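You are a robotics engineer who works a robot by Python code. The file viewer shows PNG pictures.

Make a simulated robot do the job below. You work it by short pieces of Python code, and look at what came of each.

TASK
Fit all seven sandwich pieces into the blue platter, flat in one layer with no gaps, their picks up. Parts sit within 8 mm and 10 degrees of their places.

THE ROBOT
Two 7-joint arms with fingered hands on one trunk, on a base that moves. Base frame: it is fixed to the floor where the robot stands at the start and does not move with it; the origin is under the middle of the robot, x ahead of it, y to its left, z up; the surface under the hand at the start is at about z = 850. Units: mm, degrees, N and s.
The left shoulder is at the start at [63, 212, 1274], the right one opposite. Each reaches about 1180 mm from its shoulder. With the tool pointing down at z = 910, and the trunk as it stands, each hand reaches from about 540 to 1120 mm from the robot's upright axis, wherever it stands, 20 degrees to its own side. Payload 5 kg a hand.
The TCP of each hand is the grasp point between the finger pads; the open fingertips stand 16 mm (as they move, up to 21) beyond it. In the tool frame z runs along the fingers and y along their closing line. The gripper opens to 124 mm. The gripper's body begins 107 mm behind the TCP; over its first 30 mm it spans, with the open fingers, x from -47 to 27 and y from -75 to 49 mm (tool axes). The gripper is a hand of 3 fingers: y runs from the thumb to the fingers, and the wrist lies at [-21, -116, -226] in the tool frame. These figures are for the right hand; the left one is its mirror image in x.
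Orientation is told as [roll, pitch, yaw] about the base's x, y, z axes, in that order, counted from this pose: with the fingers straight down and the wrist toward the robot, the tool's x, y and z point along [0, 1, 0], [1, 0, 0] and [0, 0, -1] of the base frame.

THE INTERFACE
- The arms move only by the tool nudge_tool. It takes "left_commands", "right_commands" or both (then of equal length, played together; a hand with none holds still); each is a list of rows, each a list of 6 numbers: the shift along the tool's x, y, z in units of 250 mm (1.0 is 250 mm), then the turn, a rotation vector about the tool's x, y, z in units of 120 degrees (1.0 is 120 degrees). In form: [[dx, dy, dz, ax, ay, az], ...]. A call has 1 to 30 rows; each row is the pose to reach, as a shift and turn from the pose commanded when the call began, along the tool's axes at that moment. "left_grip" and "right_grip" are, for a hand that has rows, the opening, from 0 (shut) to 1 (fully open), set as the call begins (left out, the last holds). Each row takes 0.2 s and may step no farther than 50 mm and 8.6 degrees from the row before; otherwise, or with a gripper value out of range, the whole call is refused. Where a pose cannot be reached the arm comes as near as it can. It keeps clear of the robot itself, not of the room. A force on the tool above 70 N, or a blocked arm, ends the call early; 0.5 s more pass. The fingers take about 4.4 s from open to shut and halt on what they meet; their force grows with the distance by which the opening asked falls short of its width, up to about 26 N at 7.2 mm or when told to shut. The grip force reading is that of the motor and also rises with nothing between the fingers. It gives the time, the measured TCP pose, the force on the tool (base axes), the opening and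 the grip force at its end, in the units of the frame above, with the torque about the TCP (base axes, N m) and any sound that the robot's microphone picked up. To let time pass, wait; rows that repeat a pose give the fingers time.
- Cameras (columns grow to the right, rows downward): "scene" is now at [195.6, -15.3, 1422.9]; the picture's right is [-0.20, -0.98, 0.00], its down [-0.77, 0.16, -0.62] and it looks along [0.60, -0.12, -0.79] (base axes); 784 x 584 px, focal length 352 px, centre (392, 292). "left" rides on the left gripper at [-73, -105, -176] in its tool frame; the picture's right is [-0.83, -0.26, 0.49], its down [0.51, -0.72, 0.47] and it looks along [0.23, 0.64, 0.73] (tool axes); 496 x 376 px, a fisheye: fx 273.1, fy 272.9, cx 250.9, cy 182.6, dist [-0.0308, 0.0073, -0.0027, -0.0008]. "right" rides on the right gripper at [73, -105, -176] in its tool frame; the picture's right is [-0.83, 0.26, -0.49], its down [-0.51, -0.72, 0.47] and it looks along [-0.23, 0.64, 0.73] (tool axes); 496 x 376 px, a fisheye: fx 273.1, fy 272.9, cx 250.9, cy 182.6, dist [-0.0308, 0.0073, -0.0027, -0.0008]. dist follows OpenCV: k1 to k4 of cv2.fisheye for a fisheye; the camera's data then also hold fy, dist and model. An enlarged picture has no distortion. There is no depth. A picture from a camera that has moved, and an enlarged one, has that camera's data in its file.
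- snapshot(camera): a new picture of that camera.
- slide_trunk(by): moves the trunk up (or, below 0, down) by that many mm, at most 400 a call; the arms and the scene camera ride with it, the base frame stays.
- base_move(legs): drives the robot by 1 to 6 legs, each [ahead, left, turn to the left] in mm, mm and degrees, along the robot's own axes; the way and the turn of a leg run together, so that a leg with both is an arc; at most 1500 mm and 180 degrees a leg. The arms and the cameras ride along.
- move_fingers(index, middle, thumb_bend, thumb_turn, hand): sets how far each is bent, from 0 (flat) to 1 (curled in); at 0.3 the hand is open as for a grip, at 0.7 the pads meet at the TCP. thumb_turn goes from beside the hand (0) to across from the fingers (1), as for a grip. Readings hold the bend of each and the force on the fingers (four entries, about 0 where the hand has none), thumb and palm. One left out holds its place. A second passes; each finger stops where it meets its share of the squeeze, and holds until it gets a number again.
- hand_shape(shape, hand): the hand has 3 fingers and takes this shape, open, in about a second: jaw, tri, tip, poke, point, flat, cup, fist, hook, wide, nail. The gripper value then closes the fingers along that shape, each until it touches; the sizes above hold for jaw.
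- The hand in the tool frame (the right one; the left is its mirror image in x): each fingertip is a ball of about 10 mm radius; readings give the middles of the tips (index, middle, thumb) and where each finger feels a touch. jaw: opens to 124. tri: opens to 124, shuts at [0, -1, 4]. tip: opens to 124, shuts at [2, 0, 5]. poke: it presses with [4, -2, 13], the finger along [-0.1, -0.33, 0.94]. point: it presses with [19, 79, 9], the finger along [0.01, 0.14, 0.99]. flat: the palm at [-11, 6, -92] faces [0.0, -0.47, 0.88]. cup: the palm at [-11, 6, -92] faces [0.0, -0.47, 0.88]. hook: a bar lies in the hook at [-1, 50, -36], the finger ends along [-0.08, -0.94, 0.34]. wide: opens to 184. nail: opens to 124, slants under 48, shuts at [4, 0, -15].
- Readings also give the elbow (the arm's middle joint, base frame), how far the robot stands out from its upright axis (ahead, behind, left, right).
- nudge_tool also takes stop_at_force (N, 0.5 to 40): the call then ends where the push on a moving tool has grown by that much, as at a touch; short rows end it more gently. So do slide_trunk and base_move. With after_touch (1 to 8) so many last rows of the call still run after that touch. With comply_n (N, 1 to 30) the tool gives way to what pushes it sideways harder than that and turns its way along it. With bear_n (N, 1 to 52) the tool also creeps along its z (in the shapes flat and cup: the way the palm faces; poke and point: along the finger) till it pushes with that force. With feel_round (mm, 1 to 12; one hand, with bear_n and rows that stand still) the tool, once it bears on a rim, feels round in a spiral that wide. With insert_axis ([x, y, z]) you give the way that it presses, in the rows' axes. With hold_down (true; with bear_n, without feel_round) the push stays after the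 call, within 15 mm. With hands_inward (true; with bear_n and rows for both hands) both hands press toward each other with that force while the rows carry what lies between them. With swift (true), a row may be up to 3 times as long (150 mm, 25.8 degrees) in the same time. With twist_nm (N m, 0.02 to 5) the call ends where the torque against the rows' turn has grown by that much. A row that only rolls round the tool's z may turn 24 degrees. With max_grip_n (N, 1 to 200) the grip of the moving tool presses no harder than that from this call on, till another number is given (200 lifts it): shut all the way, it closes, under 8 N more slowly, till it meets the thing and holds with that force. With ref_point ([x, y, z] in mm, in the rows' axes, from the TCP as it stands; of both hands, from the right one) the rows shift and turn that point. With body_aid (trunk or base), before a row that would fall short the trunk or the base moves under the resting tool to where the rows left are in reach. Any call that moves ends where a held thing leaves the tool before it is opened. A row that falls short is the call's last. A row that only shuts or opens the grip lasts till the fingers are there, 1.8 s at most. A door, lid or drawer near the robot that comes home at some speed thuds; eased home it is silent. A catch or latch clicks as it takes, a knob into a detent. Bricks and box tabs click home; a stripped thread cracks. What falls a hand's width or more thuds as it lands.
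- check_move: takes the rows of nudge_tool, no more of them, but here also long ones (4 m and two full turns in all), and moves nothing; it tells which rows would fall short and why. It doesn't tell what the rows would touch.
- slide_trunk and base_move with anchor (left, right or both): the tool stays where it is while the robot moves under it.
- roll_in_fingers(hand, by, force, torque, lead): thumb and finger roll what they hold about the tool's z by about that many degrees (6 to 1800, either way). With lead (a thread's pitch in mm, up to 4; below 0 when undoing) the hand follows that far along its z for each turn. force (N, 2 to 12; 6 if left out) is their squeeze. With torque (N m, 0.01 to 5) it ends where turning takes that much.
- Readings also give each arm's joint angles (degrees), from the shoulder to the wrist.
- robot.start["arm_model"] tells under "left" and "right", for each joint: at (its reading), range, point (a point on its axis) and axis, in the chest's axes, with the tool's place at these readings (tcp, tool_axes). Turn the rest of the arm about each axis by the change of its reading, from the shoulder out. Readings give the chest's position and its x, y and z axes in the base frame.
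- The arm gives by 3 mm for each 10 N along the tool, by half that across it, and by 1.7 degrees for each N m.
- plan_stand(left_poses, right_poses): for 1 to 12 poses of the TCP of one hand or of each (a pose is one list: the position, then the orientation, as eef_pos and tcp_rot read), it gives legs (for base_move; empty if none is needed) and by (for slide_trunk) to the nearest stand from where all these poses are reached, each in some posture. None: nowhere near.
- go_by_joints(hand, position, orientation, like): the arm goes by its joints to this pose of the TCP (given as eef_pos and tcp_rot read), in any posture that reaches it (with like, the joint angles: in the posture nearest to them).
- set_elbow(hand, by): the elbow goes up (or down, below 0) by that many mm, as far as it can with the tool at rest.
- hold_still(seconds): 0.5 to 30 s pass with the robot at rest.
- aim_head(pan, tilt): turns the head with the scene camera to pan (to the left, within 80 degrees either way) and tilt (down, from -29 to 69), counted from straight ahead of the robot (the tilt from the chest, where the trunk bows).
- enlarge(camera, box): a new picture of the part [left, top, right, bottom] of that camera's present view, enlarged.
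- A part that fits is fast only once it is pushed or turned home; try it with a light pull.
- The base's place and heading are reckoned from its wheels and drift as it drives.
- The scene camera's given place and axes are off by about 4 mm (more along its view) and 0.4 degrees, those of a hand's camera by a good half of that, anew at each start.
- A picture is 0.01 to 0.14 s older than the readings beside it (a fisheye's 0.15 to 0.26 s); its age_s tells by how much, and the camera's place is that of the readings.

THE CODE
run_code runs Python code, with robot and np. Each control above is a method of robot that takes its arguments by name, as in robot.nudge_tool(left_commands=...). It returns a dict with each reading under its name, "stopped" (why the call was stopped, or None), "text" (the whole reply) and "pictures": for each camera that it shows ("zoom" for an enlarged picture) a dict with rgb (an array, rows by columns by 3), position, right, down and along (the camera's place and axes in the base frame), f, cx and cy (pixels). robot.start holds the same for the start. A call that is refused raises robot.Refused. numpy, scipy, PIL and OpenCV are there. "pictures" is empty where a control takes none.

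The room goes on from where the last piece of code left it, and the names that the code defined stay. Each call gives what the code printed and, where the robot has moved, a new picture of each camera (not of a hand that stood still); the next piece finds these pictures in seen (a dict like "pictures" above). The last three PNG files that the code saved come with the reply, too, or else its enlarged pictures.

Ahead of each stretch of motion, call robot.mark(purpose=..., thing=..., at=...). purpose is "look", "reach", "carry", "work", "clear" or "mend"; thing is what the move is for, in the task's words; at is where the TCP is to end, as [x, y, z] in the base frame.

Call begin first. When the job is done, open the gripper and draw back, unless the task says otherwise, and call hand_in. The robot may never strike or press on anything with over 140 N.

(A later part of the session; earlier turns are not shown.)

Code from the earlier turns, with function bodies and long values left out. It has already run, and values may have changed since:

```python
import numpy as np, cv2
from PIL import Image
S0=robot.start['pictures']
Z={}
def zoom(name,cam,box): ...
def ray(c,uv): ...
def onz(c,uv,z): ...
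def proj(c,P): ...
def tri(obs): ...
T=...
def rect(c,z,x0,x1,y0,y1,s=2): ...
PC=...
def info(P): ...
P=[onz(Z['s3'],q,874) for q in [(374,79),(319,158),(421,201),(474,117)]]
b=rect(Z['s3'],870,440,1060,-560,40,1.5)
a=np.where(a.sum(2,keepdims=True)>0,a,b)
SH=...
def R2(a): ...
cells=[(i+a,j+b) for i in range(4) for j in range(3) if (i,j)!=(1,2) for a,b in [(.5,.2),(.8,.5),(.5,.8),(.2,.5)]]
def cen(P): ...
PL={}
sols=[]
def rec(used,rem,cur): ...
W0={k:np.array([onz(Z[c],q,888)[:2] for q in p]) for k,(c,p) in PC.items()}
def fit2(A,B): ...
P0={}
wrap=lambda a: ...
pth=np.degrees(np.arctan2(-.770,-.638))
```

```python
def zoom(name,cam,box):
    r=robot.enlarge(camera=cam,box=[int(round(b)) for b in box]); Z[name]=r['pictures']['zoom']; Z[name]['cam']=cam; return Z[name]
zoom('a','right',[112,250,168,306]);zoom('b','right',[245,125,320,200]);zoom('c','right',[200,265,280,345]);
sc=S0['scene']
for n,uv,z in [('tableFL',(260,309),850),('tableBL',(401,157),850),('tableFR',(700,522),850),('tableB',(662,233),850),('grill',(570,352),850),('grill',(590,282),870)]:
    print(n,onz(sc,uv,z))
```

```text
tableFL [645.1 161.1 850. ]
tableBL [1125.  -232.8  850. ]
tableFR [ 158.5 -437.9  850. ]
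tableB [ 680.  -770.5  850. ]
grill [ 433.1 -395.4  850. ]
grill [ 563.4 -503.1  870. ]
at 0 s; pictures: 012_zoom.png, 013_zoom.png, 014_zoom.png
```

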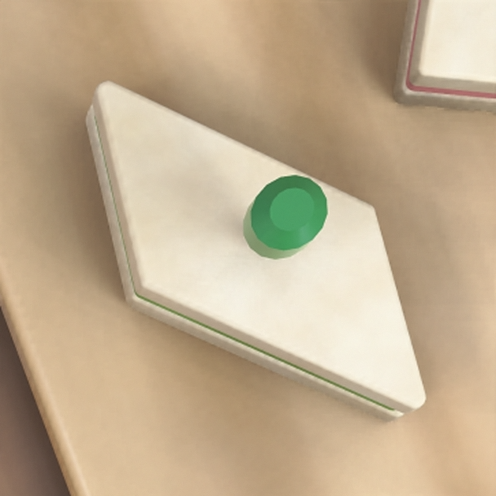

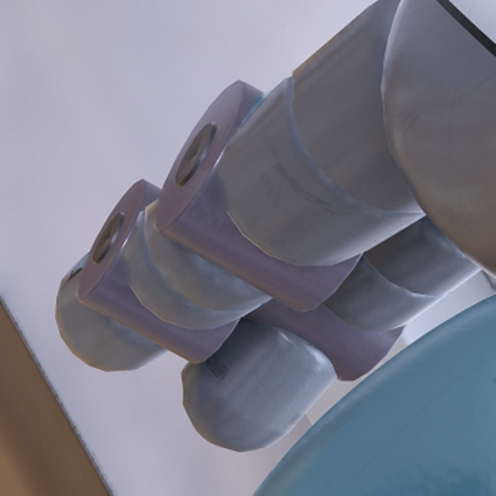

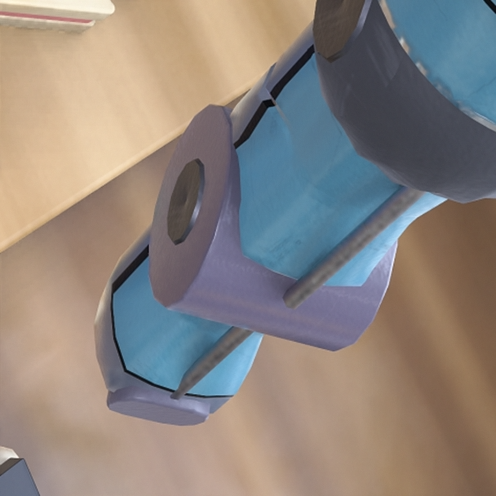

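```python
from scipy.spatial.transform import Rotation as Rot
from scipy.optimize import least_squares
from scipy.ndimage import map_coordinates, gaussian_filter1d
NAMES=list(SH)
PAR={'u':48.,'g':1.2,'zb':862.,'h':26.,'t1':9.5,'rs':1.9,'rh':8.,'hb':22.,'rb':1.0,
 'px':0,'py':0,'pth':pth,'pL':97.,'pW':73.,'pw':8.,'zr':868.,'zt':850.,'zf':854.,'zk':872.,'kx':-24.,'ky':48.,'kh':23.,'kr':18.,'kz':0.5}
c_=np.array([[685.6,-85.3],[572.8,7],[449.7,-141.7],[561.6,-235.5]]).mean(0);PAR['px'],PAR['py']=c_+[2,-1]
for k in NAMES:
    PAR[k+'x'],PAR[k+'y'],PAR[k+'t']=P0[k]; PAR[k+'z']=0.;PAR[k+'a']=0.;PAR[k+'b']=0.
for c in ('scene','left','right'):
    for i in range(6): PAR[c+str(i)]=0.
def camc(c,p):
    k=c['cam'];M=np.stack([c['right'],c['down'],c['along']],1);U,_,Vt=np.linalg.svd(M);M=U@Vt
    pos=c['position']+M@np.array([p[k+'0'],p[k+'1'],p[k+'2']])
    M=M@Rot.from_rotvec(np.radians([p[k+'3'],p[k+'4'],p[k+'5']])).as_matrix()
    if 'ex' in c and c['ex']+'0' in p:
        k=c['ex'];pos=pos+np.array([p[k+'0'],p[k+'1'],p[k+'2']]);M=Rot.from_rotvec(np.radians([p[k+'3'],p[k+'4'],p[k+'5']])).as_matrix()@M
    d=dict(c);d.update(position=pos,right=M[:,0],down=M[:,1],along=M[:,2]);return d
def inset(P,g):
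    P=np.array(P,float);E=np.roll(P,-1,0)-P;E/=np.linalg.norm(E,axis=1)[:,None];N=np.stack([E[:,1],-E[:,0]],1);Np=np.roll(N,1,0)
    return P-g*(N+Np)/(1+(N*Np).sum(1))[:,None]
CEN={k:cen(SH[k]) for k in NAMES}
def ppose(k,p):
    R=(Rot.from_rotvec(np.radians([p[k+'a'],p[k+'b'],0]))*Rot.from_rotvec([0,0,np.radians(p[k+'t'])])).as_matrix()
    return R,np.array([p[k+'x'],p[k+'y'],p['zb']+p['h']+p[k+'z']])
def poly(k,p,extra=0): return inset((np.array(SH[k])-CEN[k])*p['u'],p['g']+extra)
def piece_edges(k,p):
    # id -> (A,B,radius,outward hint)
    R,t=ppose(k,p);rb=p['rb'];Q=poly(k,p,rb);n=len(Q);E={}
    def add(i,A,B,r,o): E[(k,)+i]=(R@A+t,R@B+t,r,R@np.array(o,float))
    for i in range(n):
        a,b=Q[i],Q[(i+1)%n];e=(b-a)/np.linalg.norm(b-a);N=[e[1],-e[0],0]
        for nm,z in (('top',-rb),('fil',-p['t1']+rb),('bot',-p['h']+rb)):
            add((nm,i),np.r_[a,z],np.r_[b,z],rb,N)
    for s in (-1,1):
        add(('stem',s),np.array([0,0,1.]),np.array([0,0,p['hb']]),p['rs'],[0,0,0])
        add(('head',s),np.array([0,0,p['hb']+.5]),np.array([0,0,p['hb']+11]),p['rh'],[0,0,0])
    for i in range(24):
        N=np.array([np.cos(i*np.pi/12),np.sin(i*np.pi/12),0]);e=np.array([-N[1],N[0],0]);m=N*p['rh']+[0,0,p['hb']]
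        add(('hrim',i),m-e*.8,m+e*.8,0,N)
    return E
def plat_T(p): return Rot.from_rotvec([0,0,np.radians(p['pth'])]).as_matrix(),np.array([p['px'],p['py'],0])
def box(a,b,c,d): return np.array([[a,c],[b,c],[b,d],[a,d]],float)
def plat_edges(p):
    R,t=plat_T(p);E={};rb=p['rb'];L,W,w=p['pL'],p['pW'],p['pw']
    def ring(nm,Q,z,r):
        for i in range(len(Q)):
            a,b=Q[i],Q[(i+1)%len(Q)];e=(b-a)/np.linalg.norm(b-a)
            E[('plat',nm,i)]=(R@np.r_[a,z]+t,R@np.r_[b,z]+t,r,R@np.array([e[1],-e[0],0]))
    O=inset(box(-L-w,L+w,-W-w,W+w),rb)
    ring('top',O,p['zr']-rb,rb);ring('bot',O,p['zt']+rb,rb)
    ring('topi',inset(box(-L,L,-W,W),-rb)[::-1],p['zr']-rb,rb)
    K=inset(box(p['kx']-p['kh'],p['kx']+p['kh'],p['ky']-p['kh'],W),rb)
    ring('topk',K,p['zk']-rb,rb);E.pop(('plat','topk',2))
    for i in range(36):
        N=np.array([np.cos(i*np.pi/18),np.sin(i*np.pi/18),0]);e=np.array([-N[1],N[0],0]);m=N*p['kr']+[p['kx'],p['ky']+p.get('kdy',0),p['zk']+p['kz']]
        E[('plat','dip',i)]=(R@(m-e)+t,R@(m+e)+t,0,R@N)
    return E
def edges(o,p): return plat_edges(p) if o=='plat' else piece_edges(o,p)
def solids(p,objs):
    S=[];circ=np.array([[np.cos(a),np.sin(a)] for a in np.arange(12)*np.pi/6])
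    for k in objs:
        if k=='plat':
            R,t=plat_T(p);L,W,w=p['pL'],p['pW'],p['pw']
            for Q in (box(-L-w,-L,-W-w,W+w),box(L,L+w,-W-w,W+w),box(-L,L,-W-w,-W),box(-L,L,W,W+w)): S.append(((k,'rim'),R,t,Q,p['zt'],p['zr']))
            S.append(((k,'blk'),R,t,box(p['kx']-p['kh'],p['kx']+p['kh'],p['ky']-p['kh'],W),p['zt'],p['zk']))
        else:
            R,t=ppose(k,p);S+= [((k,'body'),R,t,poly(k,p),-p['h'],0),((k,'stem'),R,t,circ*p['rs'],0,p['hb']),((k,'head'),R,t,circ*p['rh'],p['hb'],p['hb']+16)]
    return S
def hidden(P,C,S,skip,mg=1.5):
    H=np.zeros(len(P),bool)
    for id_,R,t,Q,z0,z1 in S:
        if id_==skip: continue
        o=(P-t)@R;d=(C-P)@R;d/=np.linalg.norm(d,axis=1)[:,None]
        E=np.roll(Q,-1,0)-Q;E/=np.linalg.norm(E,axis=1)[:,None];N=np.stack([E[:,1],-E[:,0],0*E[:,0]],1)
        D=np.r_[(N[:,:2]*Q).sum(1),z1,-z0]+mg;N=np.vstack([N,[0,0,1],[0,0,-1]])
        num=D-o@N.T;den=d@N.T;den[np.abs(den)<1e-9]=1e-9;tt=num/den
        t0=np.where(den<0,tt,-1e9).max(1);t1=np.where(den>0,tt,1e9).min(1)
        H|=(t1>np.maximum(t0,0))
    return H
OWN={'top':'body','fil':'body','bot':'body','stem':'stem','head':'head','hrim':'head'}
def measure(v,p,objs,occ,rng,thr=2.5,step=2.5,skipn=()):
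    c=camc(v,p);C=c['position']
    if 'lab' not in v: v['lab']=cv2.GaussianBlur(cv2.cvtColor(np.ascontiguousarray(v['rgb']).astype(np.uint8),cv2.COLOR_RGB2LAB).astype(np.float32),(0,0),0.7)*np.float32([1,2,2])
    H,W=v['lab'].shape[:2];S=solids(p,occ);out=[]
    for o in objs:
        for id_,(A,B,r,N) in edges(o,p).items():
            nm=id_[1]
            if nm in skipn: continue
            m=(A+B)/2;L=np.linalg.norm(B-A);e=(B-A)/L;w=np.cross(e,m-C);w/=np.linalg.norm(w);vd=(C-m)/np.linalg.norm(C-m)
            if (m-C)@c['along']<20: continue
            f=N@vd
            if nm.startswith('top') and f>-0.02: continue
            if nm=='fil' and f<0.3: continue
            if nm in('bot','hrim') and f<0.08: continue
            sg=id_[2] if nm in('stem','head') else np.sign(w@(N+np.array([0,0,0 if nm=='dip' else 1 if nm.startswith('top') else -1])))
            w=w*sg
            ts=np.array([L/2]) if L<3 else (np.arange(1,L-.5,1.5) if nm in('stem','head') else np.arange(4,L-4,step))
            P=A+ts[:,None]*e+w*r;uv=proj(c,P)
            ok=(uv[:,0]>8)&(uv[:,0]<W-8)&(uv[:,1]>8)&(uv[:,1]<H-8)
            if not ok.any(): continue
            skip=(o,OWN[nm]) if o!='plat' else (o,'blk' if nm in('dip','topk') else 'rim')
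            ok&=~hidden(P,C,S,skip)
            for (a_,b_,r_) in v.get('caps',[]):
                for s_ in np.linspace(0,1,12):
                    q=a_+(b_-a_)*s_-C;d=P-C;dl=np.linalg.norm(d,axis=1);d=d/dl[:,None];al=d@q
                    ok&=~((np.linalg.norm(q-al[:,None]*d,axis=1)<r_)&(al<dl+r_))
            if not ok.any(): continue
            P=P[ok];uv=uv[ok];te=proj(c,P+e)-uv;te/=np.linalg.norm(te,axis=1)[:,None];nn=np.stack([te[:,1],-te[:,0]],1)
            scl=((proj(c,P+w)-uv)*nn).sum(1);nn*=np.sign(scl)[:,None];sc_=np.abs(scl).mean()
            rr=max(2,(min(rng,1.7) if nm=='stem' else rng)*sc_);ss=np.arange(-rr-1,rr+1.01,.25)
            G=uv[:,None,None,:]+ss[None,:,None,None]*nn[:,None,None,:]+np.array([-2,-1,0,1,2])[None,None,:,None]*te[:,None,None,:]-0.5
            I=np.stack([map_coordinates(v['lab'][...,ch],[G[...,1],G[...,0]],order=1,mode='nearest').mean(2) for ch in range(3)],2)
            g=np.linalg.norm(gaussian_filter1d(I,2,axis=1,order=1,mode='nearest'),axis=2)*4
            j=g.argmax(1);gm=g.max(1);ok=(j>3)&(j<len(ss)-4)&(gm>thr)
            if not ok.any(): continue
            q=(uv+ss[j][:,None]*nn)[ok]
            if v.get('model')=='fisheye':
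                xy=cv2.fisheye.undistortPoints(q[None],np.array([[v['f'],0,v['cx']],[0,v['fy'],v['cy']],[0,0,1]]),np.array(v['dist'],float))[0]
            else: xy=(q-[v['cx'],v['cy']])/v['f']
            out.append((id_,sg,np.c_[xy,np.ones(len(xy))],q))
    return out
WT={'bot':0.4,'topk':0.7,'hrim':.7}
def eres(v,M,p,cache=None):
    c=camc(v,p);C=c['position'];Rm=np.stack([c['right'],c['down'],c['along']],0);cache={} if cache is None else cache;res=[]
    if not M: return np.zeros(0)
    for o in {m[0][0] for m in M}:
        if o not in cache: cache[o]=edges(o,p)
    n=[len(m[2]) for m in M];EE=[cache[m[0][0]][m[0]] for m in M]
    A=np.repeat([e[0] for e in EE],n,0);B=np.repeat([e[1] for e in EE],n,0);r=np.repeat([e[2] for e in EE],n);sg=np.repeat([m[1] for m in M],n);wt=np.repeat([WT.get(m[0][1],1) for m in M],n)
    d=np.vstack([m[2] for m in M])@Rm;w=np.cross(B-A,d);w/=np.linalg.norm(w,axis=1)[:,None]
    return (sg*((C-A)*w).sum(1)-r)*wt
def draw(v,p,objs,M=None,s=1):
    im=cv2.resize(np.ascontiguousarray(v['rgb']).astype(np.uint8),None,fx=s,fy=s,interpolation=cv2.INTER_CUBIC);c=camc(v,p)
    for id_,R,t,Q,z0,z1 in solids(p,objs):
        if id_[1]=='stem': continue
        P=np.c_[Q,np.full(len(Q),z0 if id_[1]=='head' else z1)]@R.T+t
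        P=np.vstack([np.linspace(P[i-1],P[i],6) for i in range(len(P))])
        if ((P-c['position'])@c['along']).min()<10: continue
        cv2.polylines(im,[np.int32((proj(c,P)*s-.5)*16)],True,(0,255,0),1,cv2.LINE_AA,4)
    for m in M or []:
        for q in m[3]: cv2.circle(im,tuple(int(x) for x in (q*s-.5)*16),20,(255,0,255),-1,cv2.LINE_AA,4)
    return im
CAMPRI={}
for c,f in (('scene',1),('left',.6),('right',.6)):
    for i,s in enumerate([3,3,5,.3,.3,.3]): CAMPRI[c+str(i)]=(0,s*f)
# coarse fit from hand-picked points
free=list(CAMPRI)+['zb','hb','px','py','pth','zr','zk']+[k+s for k in NAMES for s in 'xyt']
key={'y':'yellow','b':'blue','p':'purple','r1':'red1','o':'orange','r2':'red2','g':'green'}
for n,v in Z.items():
    if 'cam' not in v: v['cam']={'s':'scene','l':'left','r':'right'}[n[0]]
def f(x):
    p=dict(PAR);p.update(zip(free,x));r=[(p[k]-m)/s for k,(m,s) in CAMPRI.items()]
    def ad(n,uv,P,w=1):
        o,d=ray(camc(Z[n],p),np.array(uv)+.5);q=P-o;r.extend((q-d*(q@d))*w/0.6)
    for a,k in key.items():
        R,t=ppose(k,p)
        for n,uv in T[a+'b']: ad(n,uv,t,.5)
        for n,uv in T[a+'h']: ad(n,uv,t+[0,0,p['hb']+8])
    for k,n,pts in [(k,c,q if k!='red2' else q[1:]+q[:1]) for k,(c,q) in PC.items()]+[('red1','s4',[(284,354),(573,285),(163,162)])]:
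        R,t=ppose(k,p)
        for uv,q in zip(pts,poly(k,p)): ad(n,uv,R@np.r_[q,0]+t,.15)
    R,t=plat_T(p)
    for obs,P in [([('s3',(266,30)),('l2',(62,97)),('r3',(246,47))],[-105,81,p['zr']]),([('s3',(62,299)),('l2',(19,318))],[-105,-81,p['zr']]),([('s3',(714,208)),('r3',(333,345))],[105,81,p['zr']]),([('s3',(556,532))],[105,-81,p['zr']]),([('s3',(319,158)),('l2',(149,167)),('r3',(127,135))],[-47,25,p['zk']]),([('s3',(421,201)),('l2',(253,170)),('r3',(142,208))],[-1,25,p['zk']])]:
        for n,uv in obs: ad(n,uv,R@P+t,.7)
    return np.array(r)
s=least_squares(f,[PAR[k] for k in free],loss='soft_l1');PAR.update(zip(free,s.x));print({k:round(PAR[k],2) for k in free},np.sqrt(np.mean(s.fun**2)))
Image.fromarray(np.hstack([draw(Z[n],PAR,NAMES+['plat']) for n in ('s1','s3')])).save('o1.png')
Image.fromarray(np.hstack([draw(Z[n],PAR,NAMES+['plat']) for n in ('r1','r2','l3')])).save('o2.png')
```

```text
{'scene0': np.float64(-0.19), 'scene1': np.float64(-1.29), 'scene2': np.float64(-1.48), 'scene3': np.float64(0.11), 'scene4': np.float64(0.06), 'scene5': np.float64(-0.3), 'left0': np.float64(-1.47), 'left1': np.float64(0.76), 'left2': np.float64(3.33), 'left3': np.float64(-0.16), 'left4': np.float64(-0.08), 'left5': np.float64(-0.07), 'right0': np.float64(1.36), 'right1': np.float64(1.56), 'right2': np.float64(0.11), 'right3': np.float64(-0.05), 'right4': np.float64(0.13), 'right5': np.float64(0.12), 'zb': np.float64(859.59), 'hb': np.float64(22.17), 'px': np.float64(573.69), 'py': np.float64(-115.6), 'pth': np.float64(-129.32), 'zr': np.float64(863.91), 'zk': np.float64(869.1), 'yellowx': np.float64(863.62), 'yellowy': np.float64(-89.85), 'yellowt': np.float64(-30.31), 'purplex': np.float64(798.71), 'purpley': np.float64(-160.43), 'purplet': np.float64(-154.36), 'orangex':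 np.float64(687.86), 'orangey': np.float64(-264.84), 'oranget': np.float64(138.83), 'greenx': np.float64(603.22), 'greeny': np.float64(-381.68), 'greent': np.float64(-137.05), 'bluex': np.float64(933.4), 'bluey': np.float64(-200.26), 'bluet': np.float64(-118.14), 'red1x': np.float64(837.92), 'red1y': np.float64(-298.64), 'red1t': np.float64(-83.06), 'red2x': np.float64(688.21), 'red2y': np.float64(-411.98), 'red2t': np.float64(-70.66)} 0.37604161378177814
at 0 s; pictures: o1.png, o2.png
```

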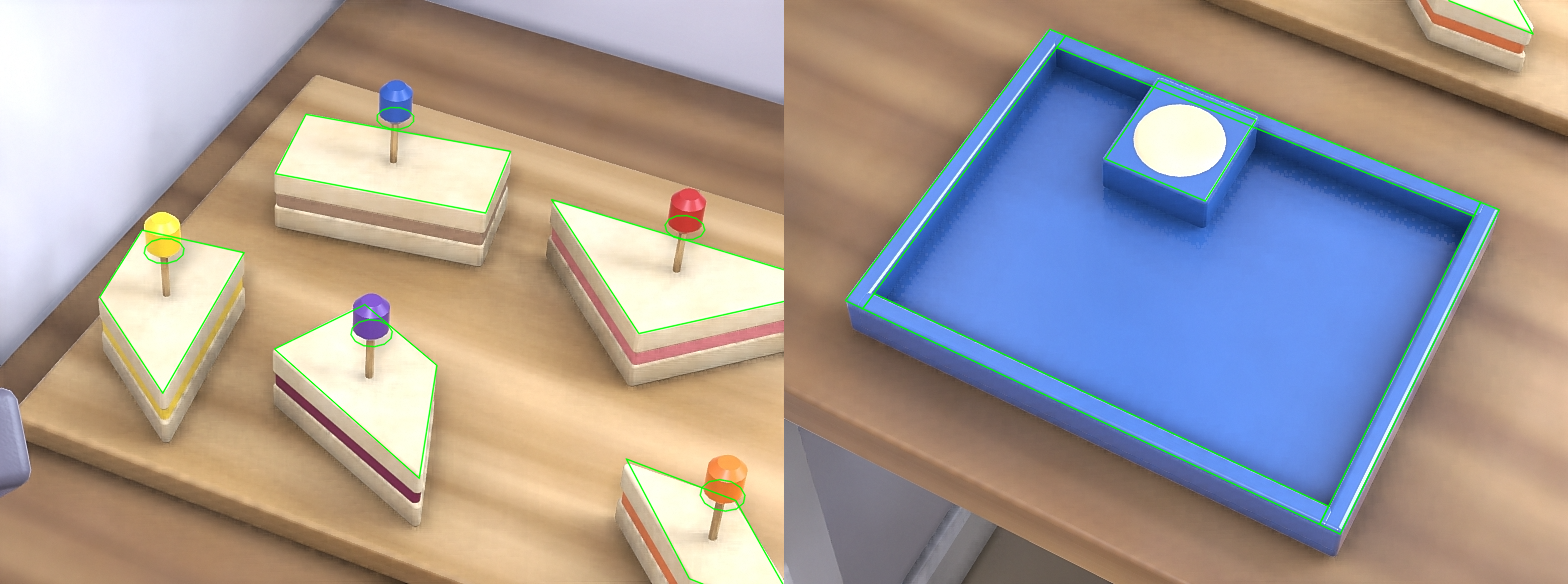

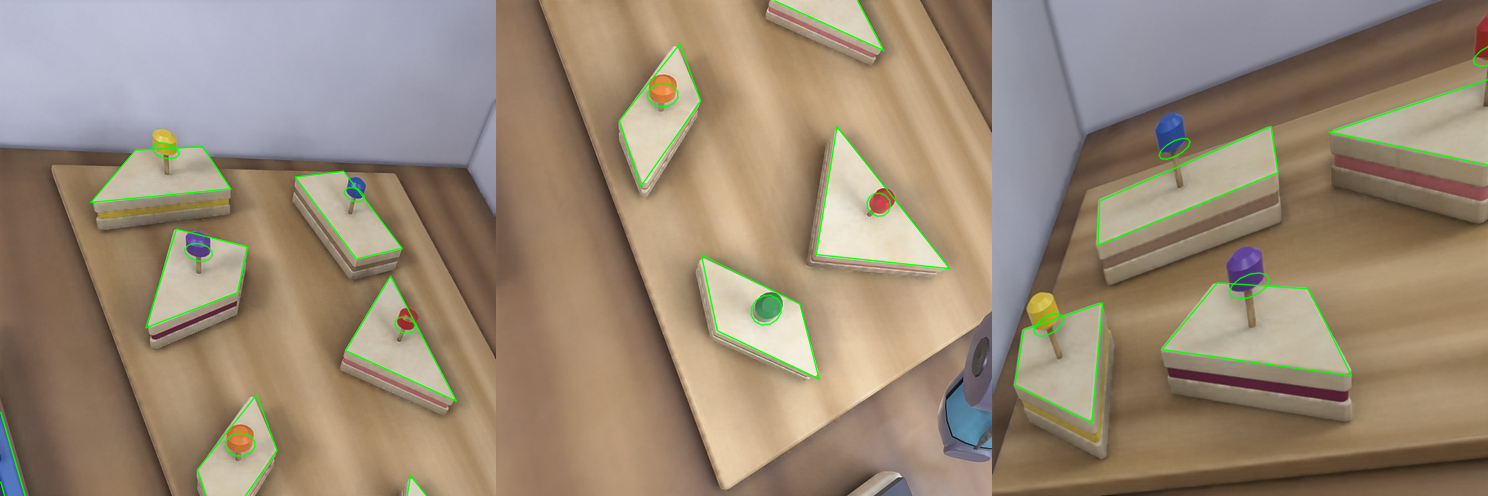

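```python
PAR.update(rh=7.2,hb=24.5,zt=846.,zf=850.,kdy=0.)
def bundle(VS,free,pri={},rngs=(2.5,1.5,1.0),p=None,sig=0.5,verbose=True):
    # VS: list of (view, objs, occluders, override dict alias)
    p=PAR if p is None else p
    for rng in rngs:
        MS=[measure(v,p,o,oc,rng) for v,o,oc in VS]
        def f(x):
            q=dict(p);q.update(zip(free,x));cache={}
            r=np.concatenate([eres(v[0],M,q,cache) for v,M in zip(VS,MS)])
            r=np.sign(r)*0.25*np.sqrt(np.log1p((r/.25)**2))/sig
            return np.r_[r,[(q[k]-m)/s for k,(m,s) in pri.items() if k in free]]
        x0=np.array([p[k] for k in free]);s=least_squares(lambda d:f(x0+d),np.zeros(len(free)),method='lm',max_nfev=12*(len(free)+1),xtol=1e-4,ftol=1e-5)
        p.update(zip(free,[float(a) for a in x0+s.x]))
    sd=np.sqrt(np.diag(np.linalg.pinv(s.jac.T@s.jac)))
    if verbose:
        print(', '.join(f'{k}={p[k]:.2f}±{e:.2f}' for k,e in zip(free,sd)))
        print([(len(r),round(float(np.median(np.abs(r))),2)) for r in [eres(v[0],M,p) for v,M in zip(VS,MS)] if len(r)])
    return MS
ALL=NAMES+['plat']
zoom('l4','left',[385,5,496,110])
VS0=[(Z[n],ALL,ALL) for n in ('s1','s2','s3','s4','r1','r2','r3','l2','l3','l4')]
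geo=['u','g','zb','h','t1','rs','rh','hb','px','py','pth','pL','pW','pw','zr','zt','zk','kx','ky','kh','kr','kdy']
import time;t=time.time()
MS=bundle(VS0,list(CAMPRI)+geo+[k+s for k in NAMES for s in 'xyt'],CAMPRI);print(time.time()-t)
Image.fromarray(np.hstack([draw(VS0[i][0],PAR,[],MS[i]) for i in (0,2)])).save('o1.png')
Image.fromarray(np.hstack([draw(VS0[i][0],PAR,ALL,MS[i]) for i in (5,6,7)])).save('o2.png')
```

```text
scene0=1.25±1.49, scene1=-3.23±1.42, scene2=2.59±2.47, scene3=0.12±0.04, scene4=0.05±0.08, scene5=-0.28±0.09, left0=-0.88±1.34, left1=-0.47±1.36, left2=0.54±2.16, left3=-0.16±0.06, left4=0.03±0.06, left5=-0.07±0.08, right0=-1.03±1.68, right1=1.62±1.27, right2=-1.16±1.98, right3=0.05±0.07, right4=0.03±0.07, right5=0.17±0.09, u=47.43±0.33, g=0.85±0.08, zb=864.95±3.10, h=27.84±0.20, t1=10.81±0.11, rs=1.54±0.03, rh=6.75±0.05, hb=24.03±0.18, px=571.45±1.79, py=-115.84±1.26, pth=-129.32±0.11, pL=95.96±0.60, pW=72.13±0.46, pw=7.47±0.21, zr=872.31±3.08, zt=850.76±3.21, zk=875.87±3.05, kx=-23.79±0.18, ky=47.75±0.38, kh=23.81±0.19, kr=18.87±0.13, kdy=-0.04±0.24, yellowx=856.50±3.13, yellowy=-90.60±1.49, yellowt=-30.17±0.18, purplex=792.81±2.78, purpley=-159.85±1.35, purplet=-153.10±0.15, orangex=683.72±2.24, orangey=-262.66±1.41, oranget=141.36±0.15, greenx=600.29±1.94, greeny=-377.55±1.81, greent=-135.87±0.18, bluex=925.46±3.51, bluey=-199.39±1.51, bluet=-118.64±0.17, red1x=831.72±3.00, red1y=-295.95±1.62, red1t=-82.93±0.13, red2x=683.87±2.29, red2y=-407.56±1.98, red2t=-70.27±0.14
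[(714, 0.05), (645, 0.03), (468, 0.04), (301, 0.04), (691, 0.01), (347, 0.01), (332, 0.02), (339, 0.03), (545, 0.06), (819, 0.07)]
12.909946203231812
at 0 s; pictures: o1.png, o2.png
```

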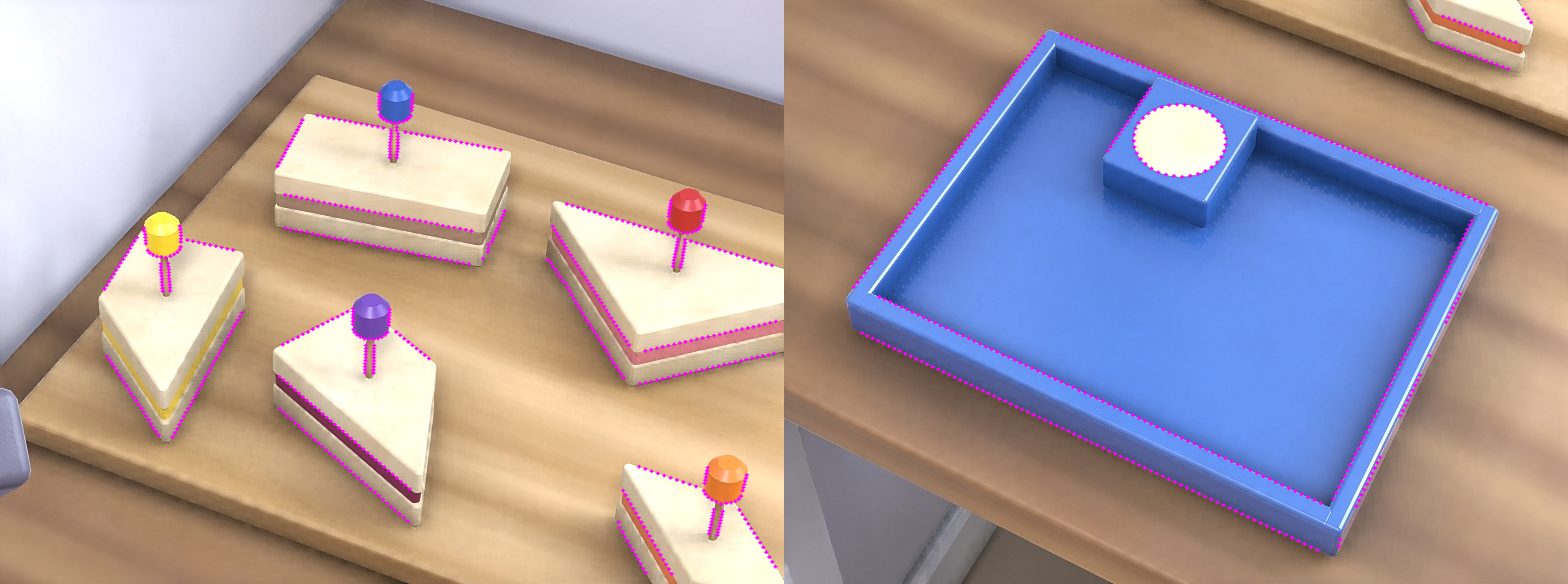

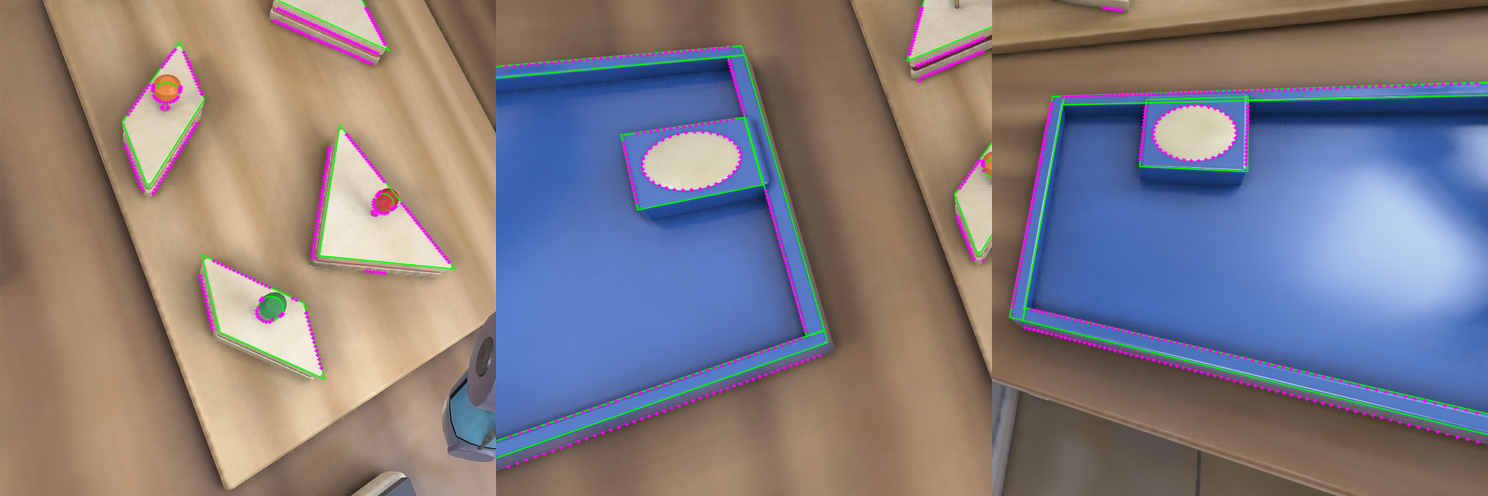

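```python
zoom('a','scene',[560,250,784,470]);zoom('b','right',[90,290,460,376]);
Image.fromarray(Z['a']['rgb']).save('o1.png');Image.fromarray(Z['b']['rgb']).save('o2.png')
Image.fromarray(cv2.resize(sc['rgb'],None,fx=2,fy=2,interpolation=cv2.INTER_CUBIC)).save('o3.png')
sc['cam']='scene';scc=camc(sc,PAR)
for uv in [(364,370),(230,584)]:
    P=onz(scc,uv,0);print(P,P[:2]@[.634,.774])
print({a:(b if a!='rgb' else b.shape) for a,b in Z['a'].items()})
```

```text
[891.7 -37.1   0. ] 536.6294762306627
[259.9 479.    0. ] 535.5046207320411
{'position': array([ 195.6,  -15.3, 1422.9]), 'right': array([-0.2, -1. ,  0. ]), 'down': array([-0.8,  0.2, -0.6]), 'along': array([ 0.6, -0.1, -0.8]), 'f': 933.6, 'cx': -256.6, 'cy': 111.5, 'age_s': 0.089, 'rgb': (584, 784, 3), 'cam': 'scene'}
at 0 s; pictures: o1.png, o2.png, o3.png
```

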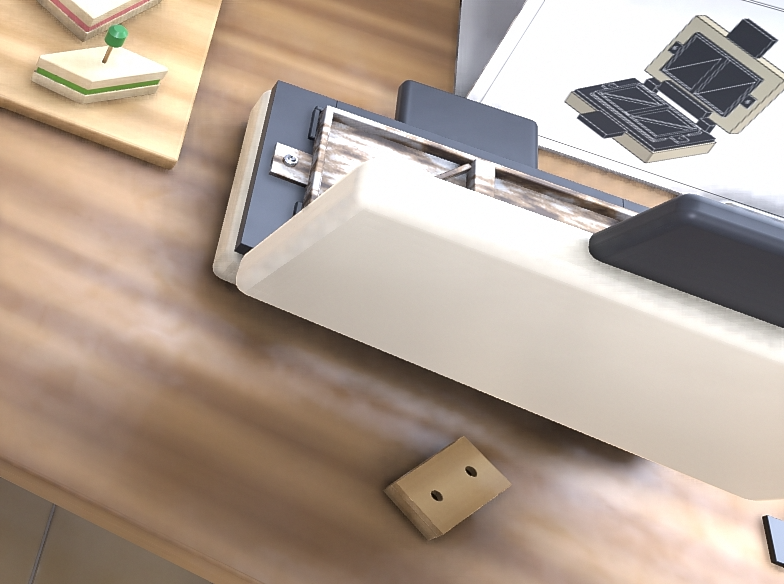

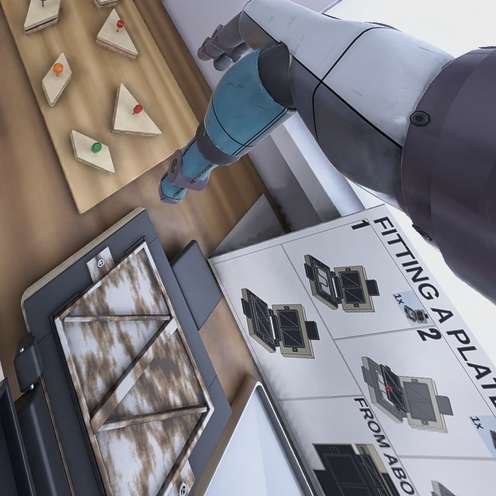

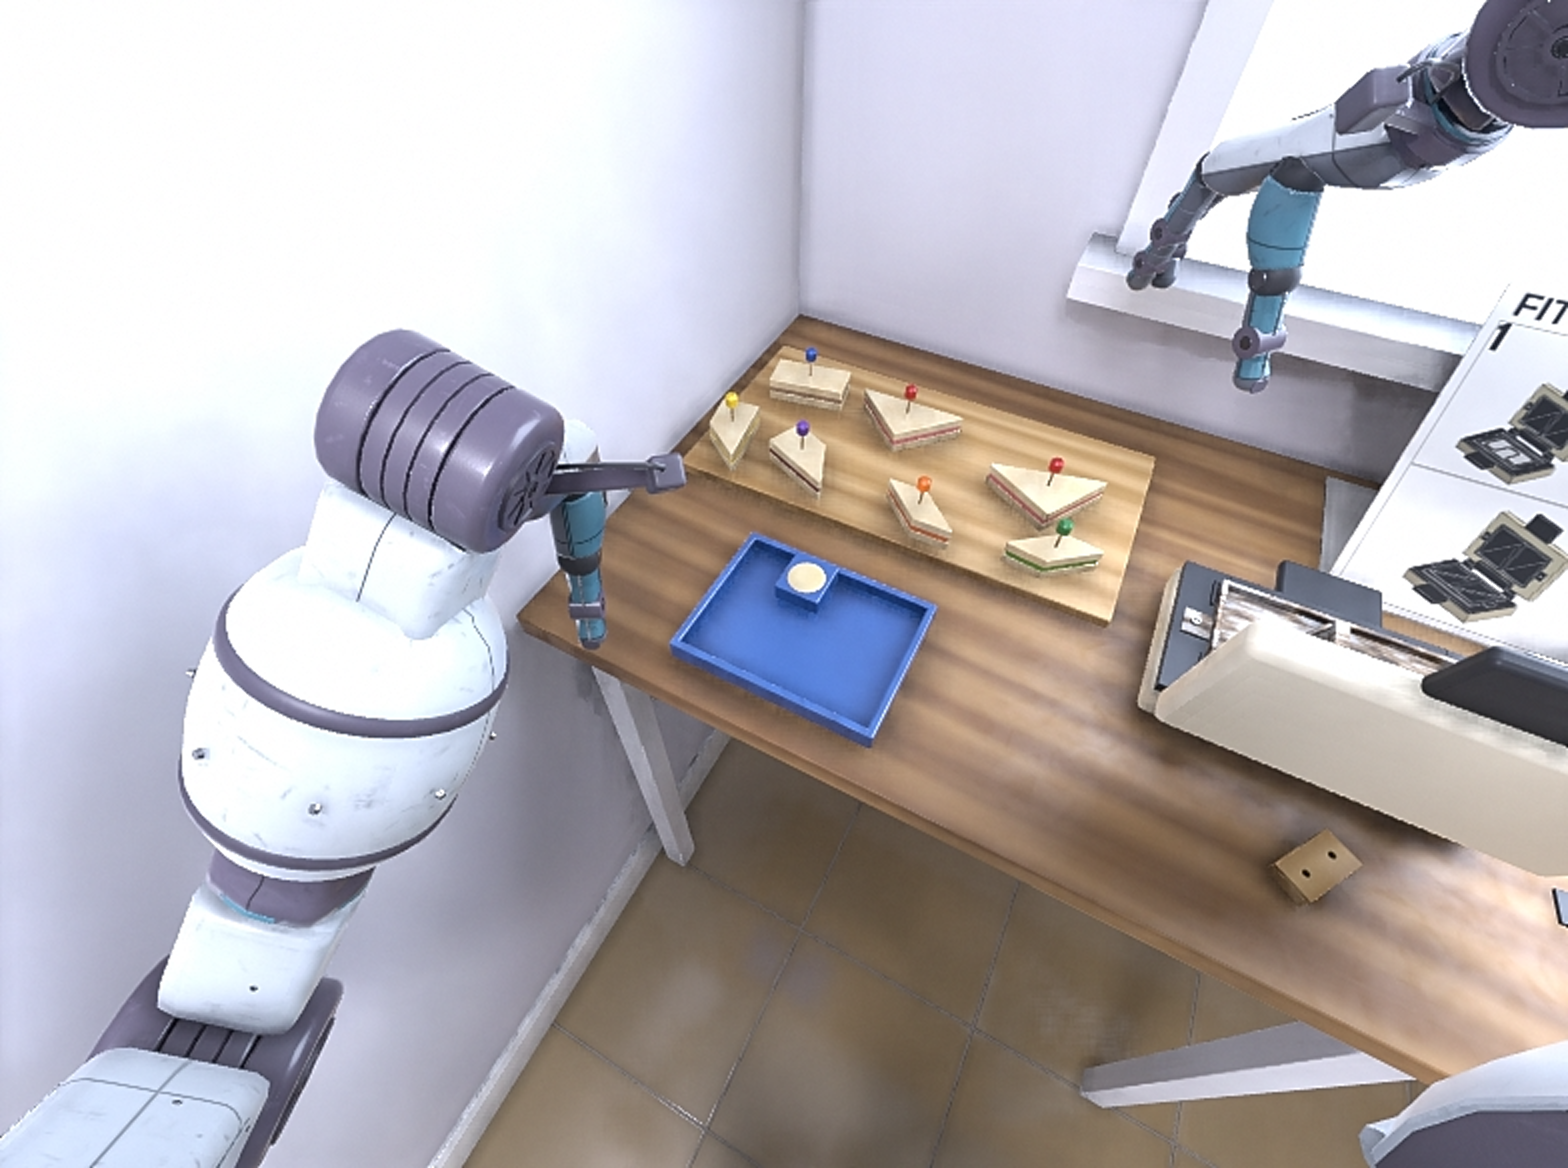

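```python
A_,B_=camc(Z['a'],PAR),camc(Z['b'],PAR)
p1,e=tri([(A_,(278,81)),(B_,(144,208))]);print(p1,e)
p2,e=tri([(A_,(291,160)),(B_,(101,264))]);print(p2,e)
p3=onz(A_,(235,249),p1[2]);print(p3,onz(B_,(21,303),p1[2]))
d=(p1-p3)/np.linalg.norm(p1-p3);n=np.array([-d[1],d[0],0]);print(np.degrees(np.arctan2(d[1],d[0])))
def onpl(c,uv,p,n):
    o,dd=ray(c,uv);return o+dd*((p-o)@n)/(dd@n)
for uv in [(240,285),(365,165),(372,205)]: print('lid',onpl(A_,uv,p1+5*n,n))
h,e=tri([(A_,(402,82)),(B_,(193,241))]);print('handle',h,e,(h-p1)@n)
for uv in [(592,245),(685,197)]: print('lidhandle',onpl(A_,uv,h,n))
print('card',tri([(scc,(753,143)),(B_,(379,204))]),tri([(A_,(468,102)),(B_,(209,259))]))
AM=robot.start['arm_model']
def fk(q,hand='right',rd=None):
    rd=rd or robot.start;m=AM[hand];R=np.eye(3);t=np.zeros(3);pts=[]
    for i in range(7):
        a=np.array(m['axis'][i]);p=np.array(m['point'][i]);pts.append(R@p+t)
        Ri=Rot.from_rotvec(a/np.linalg.norm(a)*np.radians(q[i]-m['at'][i])).as_matrix();t=t+R@(p-Ri@p);R=R@Ri
    C=np.array(rd['chest axes']).T;c=np.array(rd['chest position'])
    return C@(R@m['tcp']+t)+c,C@R@np.array(m['tool_axes']).T,np.array(pts)@C.T+c
print(fk(AM['right']['at']));print(fk(AM['left']['at'],'left')[2])
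RD=np.array([[0,1,0],[1,0,0],[0,0,-1.]]).T
def Rof(rpy): return Rot.from_euler('xyz',rpy,degrees=True).as_matrix()@RD
def rpyof(R): return Rot.from_matrix(R@RD.T).as_euler('xyz',degrees=True)
def row(p0,R0,p,R): return [*(R0.T@(np.array(p)-p0)/250),*(np.degrees(Rot.from_matrix(R0.T@R).as_rotvec())/120)]
SOL=sols[3]
def target(k,sol=None,bias=(0,0)):
    sol=sol or SOL;r,q=sol[k];c=(cen(q)-[2,1.5])*PAR['u']+bias
    return np.array([PAR['px'],PAR['py']])+R2(PAR['pth'])@c,wrap(r+PAR['pth'])
p0=np.array(robot.start['right_eef_pos']);R0=Rof(robot.start['right_tcp_rot'])
for k in NAMES: print(k,target(k),wrap(target(k)[1]-PAR[k+'t']))
r=robot.check_move(right_commands=[row(p0,R0,[857,-90,925],Rof([0,0,60])),row(p0,R0,[657,-87,960],Rof([0,0,50])),row(p0,R0,[581,-41,960],Rof([0,0,50])),row(p0,R0,[510,-113,915],Rof([0,0,70]))]);print(r)
```

```text
[ 553.9 -488.6  900.2] [1.7, 1.7]
[ 482.9 -455.3  906.7] [0.6, 0.6]
[ 430.6 -386.5  900.2] [ 434.1 -390.3  900.2]
-39.600651720701705
lid [ 388.6 -345.4  945.4]
lid [ 377.3 -335.9 1083.3]
lid [ 352.1 -315.1 1095.5]
handle [ 539.2 -587.9  892.3] [0.5, 0.5] -85.89914450839265
lidhandle [ 323.7 -409.6 1078.9]
lidhandle [ 317.3 -404.3 1127.4]
card (array([ 638.2, -736.5, 1108.7]), [0.7, 0.7]) (array([ 523.1, -637.4,  876.7]), [2.8, 2.8])
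(array([ 626.9, -432.4, 1122.3]), array([[ 0.,  1.,  0.],
       [ 1.,  0.,  0.],
       [ 0.,  0., -1.]]), array([[  63.2, -127.7, 1274.3],
       [  63.2, -211.4, 1274.3],
       [  83.4, -349.7, 1241.6],
       [ 164.4, -670.1, 1176.6],
       [ 290.3, -620.2, 1230.7],
       [ 511.1, -453.8, 1347.8],
       [ 544.2, -453.8, 1303.9]]))
[[  63.2  128.2 1274.3]
 [  63.2  212.  1274.3]
 [ 126.8  254.4 1153. ]
 [ 305.5  336.2  879.3]
 [ 383.5  255.2  972.1]
 [ 481.2   90.4 1203.3]
 [ 514.4   90.4 1159.4]]
yellow (array([641.4, -84.5]), -39.316144427015814) -9.148292591163795
purple (array([ 509.3, -112.7]), -129.31614442701581) 23.78137080370385
orange (array([ 571.5, -115.8]), 140.68385557298416) -0.6731110856657665
green (array([568.1, -82.5]), 140.68385557298416) -83.44246520487832
blue (array([ 578.1, -182.6]), -129.31614442701581) -10.676050005487184
red1 (array([580.9, -41.9]), -129.31614442701581) -46.38671101249122
red2 (array([ 525.3, -159.8]), 50.683855572984186) 120.95441335290275
{'stopped': None, 'text': 'right hand would fall short: row 1, 2 (row 1: joint 7 at its end (1 is at the shoulder); short by 155.0 mm and 20.0 degrees; another posture of the arm reaches the last pose; with body_aid the robot looks for a place from which the rows are in reach)\nright fingertips at the last pose, as now bent (base frame): [[527.0, -43.0, 911.0], [550.0, -51.0, 910.0], [486.0, -181.0, 913.0]]', 'right hand would fall short': 'row 1, 2 (row 1: joint 7 at its end (1 is at the shoulder); short by 155.0 mm and 20.0 degrees; another posture of the arm reaches the last pose; with body_aid the robot looks for a place from which the rows are in reach)', 'right fingertips at the last pose, as now bent (base frame)': [[527.0, -43.0, 911.0], [550.0, -51.0, 910.0], [486.0, -181.0,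 913.0]], 'pictures': {}}
at 0 s; pictures: scene
```

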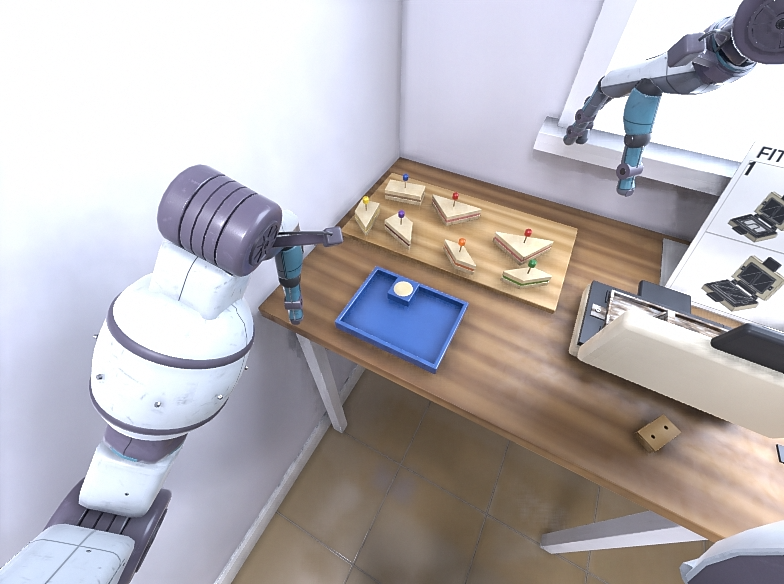

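```python
NW=np.array([.634,.774,0])
def ikpath(q,p,R,hand='left',rd=None,n=25):
    q=np.array(q,float);pa,Ra,_=fk(q,hand,rd);rv=Rot.from_matrix(R@Ra.T).as_rotvec();lim=np.array(AM[hand]['range']);Q=[]
    for s in np.linspace(0,1,n+1)[1:]:
        pt=pa+(np.array(p)-pa)*s;Rt=Rot.from_rotvec(rv*s).as_matrix()@Ra
        for it in range(3):
            def er(q):
                a,b,_=fk(q,hand,rd);return np.r_[pt-a,300*Rot.from_matrix(Rt@b.T).as_rotvec()]
            e=er(q);J=np.stack([(e-er(q+np.eye(7)[i]*.01))/.01 for i in range(7)],1)
            q=np.clip(q+np.linalg.pinv(J)@e,lim[:,0],lim[:,1])
        Q.append(q)
    return Q
ORDER=['red1','yellow','blue','red2','purple','green','orange']
YAW={'red1':-15,'yellow':-10,'blue':-22,'red2':-130,'purple':-45,'green':-115,'orange':-25}
q=AM['left']['at'];poses=[]
for k in ORDER:
    tp,tt=target(k);dy=wrap(tt-PAR[k+'t'])
    for nm,p,y in (('pick',[PAR[k+'x'],PAR[k+'y'],927],YAW[k]),('place',[*tp,918],YAW[k]+dy)):
        Q=ikpath(q,p,Rof([0,0,y]),n=10);q=Q[-1];a,b,pts=fk(q,'left');poses.append((p,Rof([0,0,y])))
        print(k,nm,round(y),q,'err',round(np.linalg.norm(a-p)),'elbow',pts[3],'wall offs elbow/wrist',round(pts[3]@NW),round(pts[5]@NW))
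Q=ikpath(AM['right']['at'],[610,-480,1240],Rof([0,0,10]),'right');print(Q[-1],fk(Q[-1])[2])
pl=np.array(robot.start['left_eef_pos']);Rl=Rof(robot.start['left_tcp_rot'])
for sub in (poses[:8],poses[8:]):
    r=robot.check_move(left_commands=[row(pl,Rl,*a) for a in sub],right_commands=[row(p0,R0,[610,-480,1240],Rof([0,0,10]))]*len(sub));print(r['text'])
```

```text
red1 pick -15 [ 76.7 -14.6 -43.8  65.2   7.7 -80.8  32.8] err 0 elbow [ 442.1   67.6 1018. ] wall offs elbow/wrist 333 270
red1 place -61 [ 54.7  20.9 -36.9 120.7  46.8 -90.2  -4. ] err 0 elbow [319.8 362.8 898.1] wall offs elbow/wrist 484 399
yellow pick -10 [ 71.1   1.7 -36.5  82.1  12.4 -86.   27.6] err 0 elbow [433.1 204.7 969. ] wall offs elbow/wrist 433 435
yellow place -19 [ 55.4   9.3 -41.  116.2  12.9 -99.   29.3] err 0 elbow [333.8 266.5 881.9] wall offs elbow/wrist 418 321
blue pick -22 [ 82.2  -8.8 -38.1  55.6  18.7 -71.7  16.3] err 0 elbow [ 476.8  116.6 1050.7] wall offs elbow/wrist 392 418
blue place -33 [ 55.6   3.7 -48.4 116.3  14.3 -98.2  25.5] err 0 elbow [334.1 215.8 878.5] wall offs elbow/wrist 379 233
red2 pick -130 [ 92.  -23.  -50.8  32.6  74.9 -89.7 -80.3] err 40 elbow [ 469.8   -0.5 1134.2] wall offs elbow/wrist 297 270
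red2 place -9 [  56.5    5.5  -57.8  123.3    2.4 -111.8   51.7] err 0 elbow [336.4 227.3 880.3] wall offs elbow/wrist 389 169
purple pick -45 [ 75.    7.  -46.8  84.9  38.9 -77.9   5.9] err 0 elbow [449.6 243.9 991.9] wall offs elbow/wrist 474 412
purple place -21 [  55.4   13.8  -55.   130.2   12.2 -105.8   43.7] err 0 elbow [326.4 297.4 882.4] wall offs elbow/wrist 437 220
green pick -115 [ 81.9 -10.2 -60.2  71.1  73.8 -82.7 -47. ] err 0 elbow [ 466.4   96.8 1041.4] wall offs elbow/wrist 371 206
green place -198 [  90.6   10.8  -75.1   87.5   99.6 -115.  -115.7] err 14 elbow [ 504.   267.7 1093.4] wall offs elbow/wrist 527 318
orange pick -25 [ 82.9   4.9 -69.5  95.   29.5 -84.7  51.2] err 0 elbow [ 479.9  219.4 1036.8] wall offs elbow/wrist 474 222
orange place -26 [ 75.9  23.4 -69.  122.8  29.3 -90.8  55.7] err 0 elbow [ 426.6  371.3 1004.7] wall offs elbow/wrist 558 266
[  67.1   76.    -9.9  113.   -98.6   90.  -163.2] [[  63.2 -127.7 1274.3]
 [  63.2 -211.4 1274.3]
 [  86.9 -350.7 1248.9]
 [ 172.1 -674.2 1209.5]
 [ 288.6 -646.6 1292.7]
 [ 499.7 -521.2 1465.5]
 [ 532.3 -515.4 1421.6]]
every row is in reach
left fingertips at the last pose, as now bent (base frame): [[593.0, -179.0, 914.0], [597.0, -155.0, 913.0], [453.0, -148.0, 916.0]]
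right fingertips at the last pose, as now bent (base frame): [[680.0, -459.0, 1236.0], [685.0, -483.0, 1235.0], [540.0, -493.0, 1238.0]]
left hand would fall short: row 4, 5 (row 4: joint 6, 7 at its end (1 is at the shoulder); short by 90.0 mm and 84.0 degrees; another posture of the arm reaches the last pose; with body_aid the robot looks for a place from which the rows are in reach)
left fingertips at the last pose, as now bent (base frame): [[630.0, -154.0, 915.0], [641.0, -132.0, 914.0], [505.0, -84.0, 916.0]]
right fingertips at the last pose, as now bent (base frame): [[680.0, -459.0, 1236.0], [685.0, -483.0, 1235.0], [540.0, -493.0, 1238.0]]
at 0 s; pictures: scene
```

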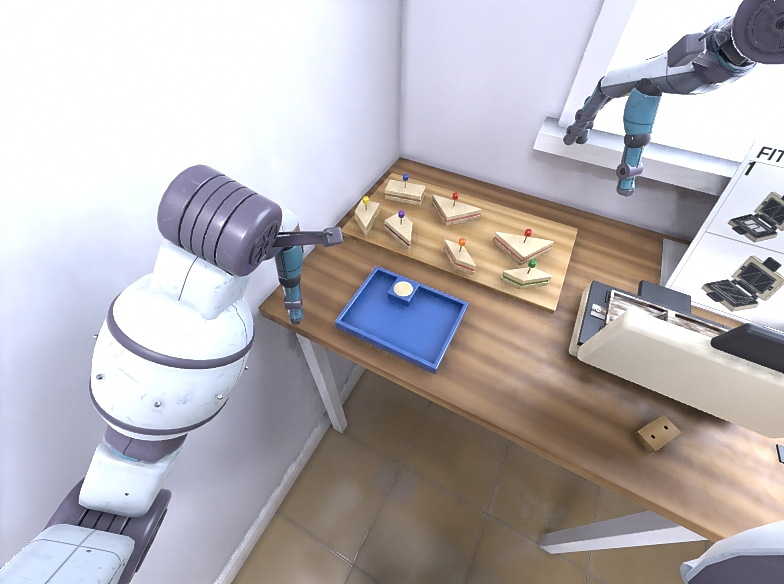

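```python
def vline(obs):
    A=[];b=[]
    for c,uv in obs:
        o,d=ray(camc(c,PAR),uv);n=np.array([-d[1],d[0]]);n/=np.linalg.norm(n);A.append(n);b.append(n@o[:2])
    return np.linalg.lstsq(np.array(A),np.array(b),rcond=None)[0]
w=vline([(sc,(402,60)),(Z['l3'],(72,66)),(Z['r1'],(483,130))]);print('wall corner',w,w@NW[:2])
w=tri([(camc(c,PAR),uv) for c,uv in [(sc,(400.5,157.5)),(Z['l3'],(93,133)),(Z['r1'],(469,167))]]);print('table corner',w,w[0]@NW)
SOL=sols[1]
ORDER=['red1','yellow','blue','purple','red2','green','orange']
YAW={'red1':20,'yellow':-5,'blue':-18,'red2':-118,'purple':-35,'green':-105,'orange':-22}
q=AM['left']['at'];poses=[]
for k in ORDER:
    tp,tt=target(k);dy=wrap(tt-PAR[k+'t'])
    for nm,p,y in (('pick',[PAR[k+'x'],PAR[k+'y'],927],YAW[k]),('place',[*tp,950],YAW[k]+dy)):
        Q=ikpath(q,p,Rof([0,0,y]),n=10);q=Q[-1];a,b,pts=fk(q,'left');poses.append((p,Rof([0,0,y])))
        print(k,nm,round(y),q,'err',round(np.linalg.norm(a-p)),'elbow',pts[3],'wall offs elbow/wrist',round(pts[3]@NW),round(pts[5]@NW))
for sub in (poses[:8],poses[7:]):
    r=robot.check_move(left_commands=[row(pl,Rl,*a) for a in sub],right_commands=[row(p0,R0,[610,-480,1240],Rof([0,0,10]))]*len(sub));print(r['text'].split('\n')[0])
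```

```text
wall corner [1141.5 -232.1] 544.0740980086347
table corner (array([1139. , -233.5,  848.2]), [2.6, 1.4, 1.3]) 541.4209892609973
red1 pick 20 [ 78.5 -22.6 -42.4  55.5 -10.8 -93.4  63.5] err 0 elbow [ 430.3    5.7 1044.5] wall offs elbow/wrist 277 209
red1 place -26 [  52.9   14.1  -37.5  127.6   20.3 -103.6   24.9] err 0 elbow [314.4 307.  876.9] wall offs elbow/wrist 437 331
yellow pick -5 [ 70.7   0.5 -36.1  81.9   8.5 -87.8  31.6] err 0 elbow [431.  194.7 966.9] wall offs elbow/wrist 424 425
yellow place -14 [  57.2    6.9  -40.1  117.2   10.1 -104.7   32.3] err 0 elbow [347.4 246.4 889.4] wall offs elbow/wrist 411 311
blue pick -18 [ 81.8  -9.6 -37.6  55.8  15.2 -72.8  20.3] err 0 elbow [ 474.2  110.8 1048.5] wall offs elbow/wrist 386 410
blue place -29 [  57.2    1.3  -47.5  117.4   12.3 -103.4   28.2] err 0 elbow [345.5 196.7 886.8] wall offs elbow/wrist 371 225
purple pick -35 [ 69.4   1.2 -39.1  86.7  25.2 -83.7  10.1] err 0 elbow [423.2 199.6 957.5] wall offs elbow/wrist 423 391
purple place -11 [  50.9    4.5  -49.5  130.8   -0.  -115.    40.3] err 4 elbow [300.3 222.7 857.4] wall offs elbow/wrist 363 200
red2 pick -118 [ 87.3 -21.5 -50.2  44.   70.1 -85.4 -65.5] err 0 elbow [ 462.1   11.1 1099.3] wall offs elbow/wrist 302 236
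red2 place 3 [  58.2    0.6  -57.3  122.7   -3.5 -115.    57.9] err 31 elbow [347.7 186.9 888.9] wall offs elbow/wrist 365 146
green pick -105 [ 80.2  -8.5 -60.3  75.8  68.2 -79.5 -36. ] err 0 elbow [ 462.3  110.1 1028.4] wall offs elbow/wrist 378 203
green place -8 [  63.5   15.6  -54.3  126.4   15.2 -110.2   54.5] err 0 elbow [377.1 313.  925.9] wall offs elbow/wrist 481 255
orange pick -22 [ 73.1  -0.3 -58.6  95.   18.5 -91.   43.4] err 0 elbow [436.6 178.6 975. ] wall offs elbow/wrist 415 216
orange place -23 [  65.5   15.6  -55.1  123.9   22.1 -102.1   45.4] err 0 elbow [388.9 312.  936.6] wall offs elbow/wrist 488 260
every row is in reach
every row is in reach
at 0 s; pictures: scene
```

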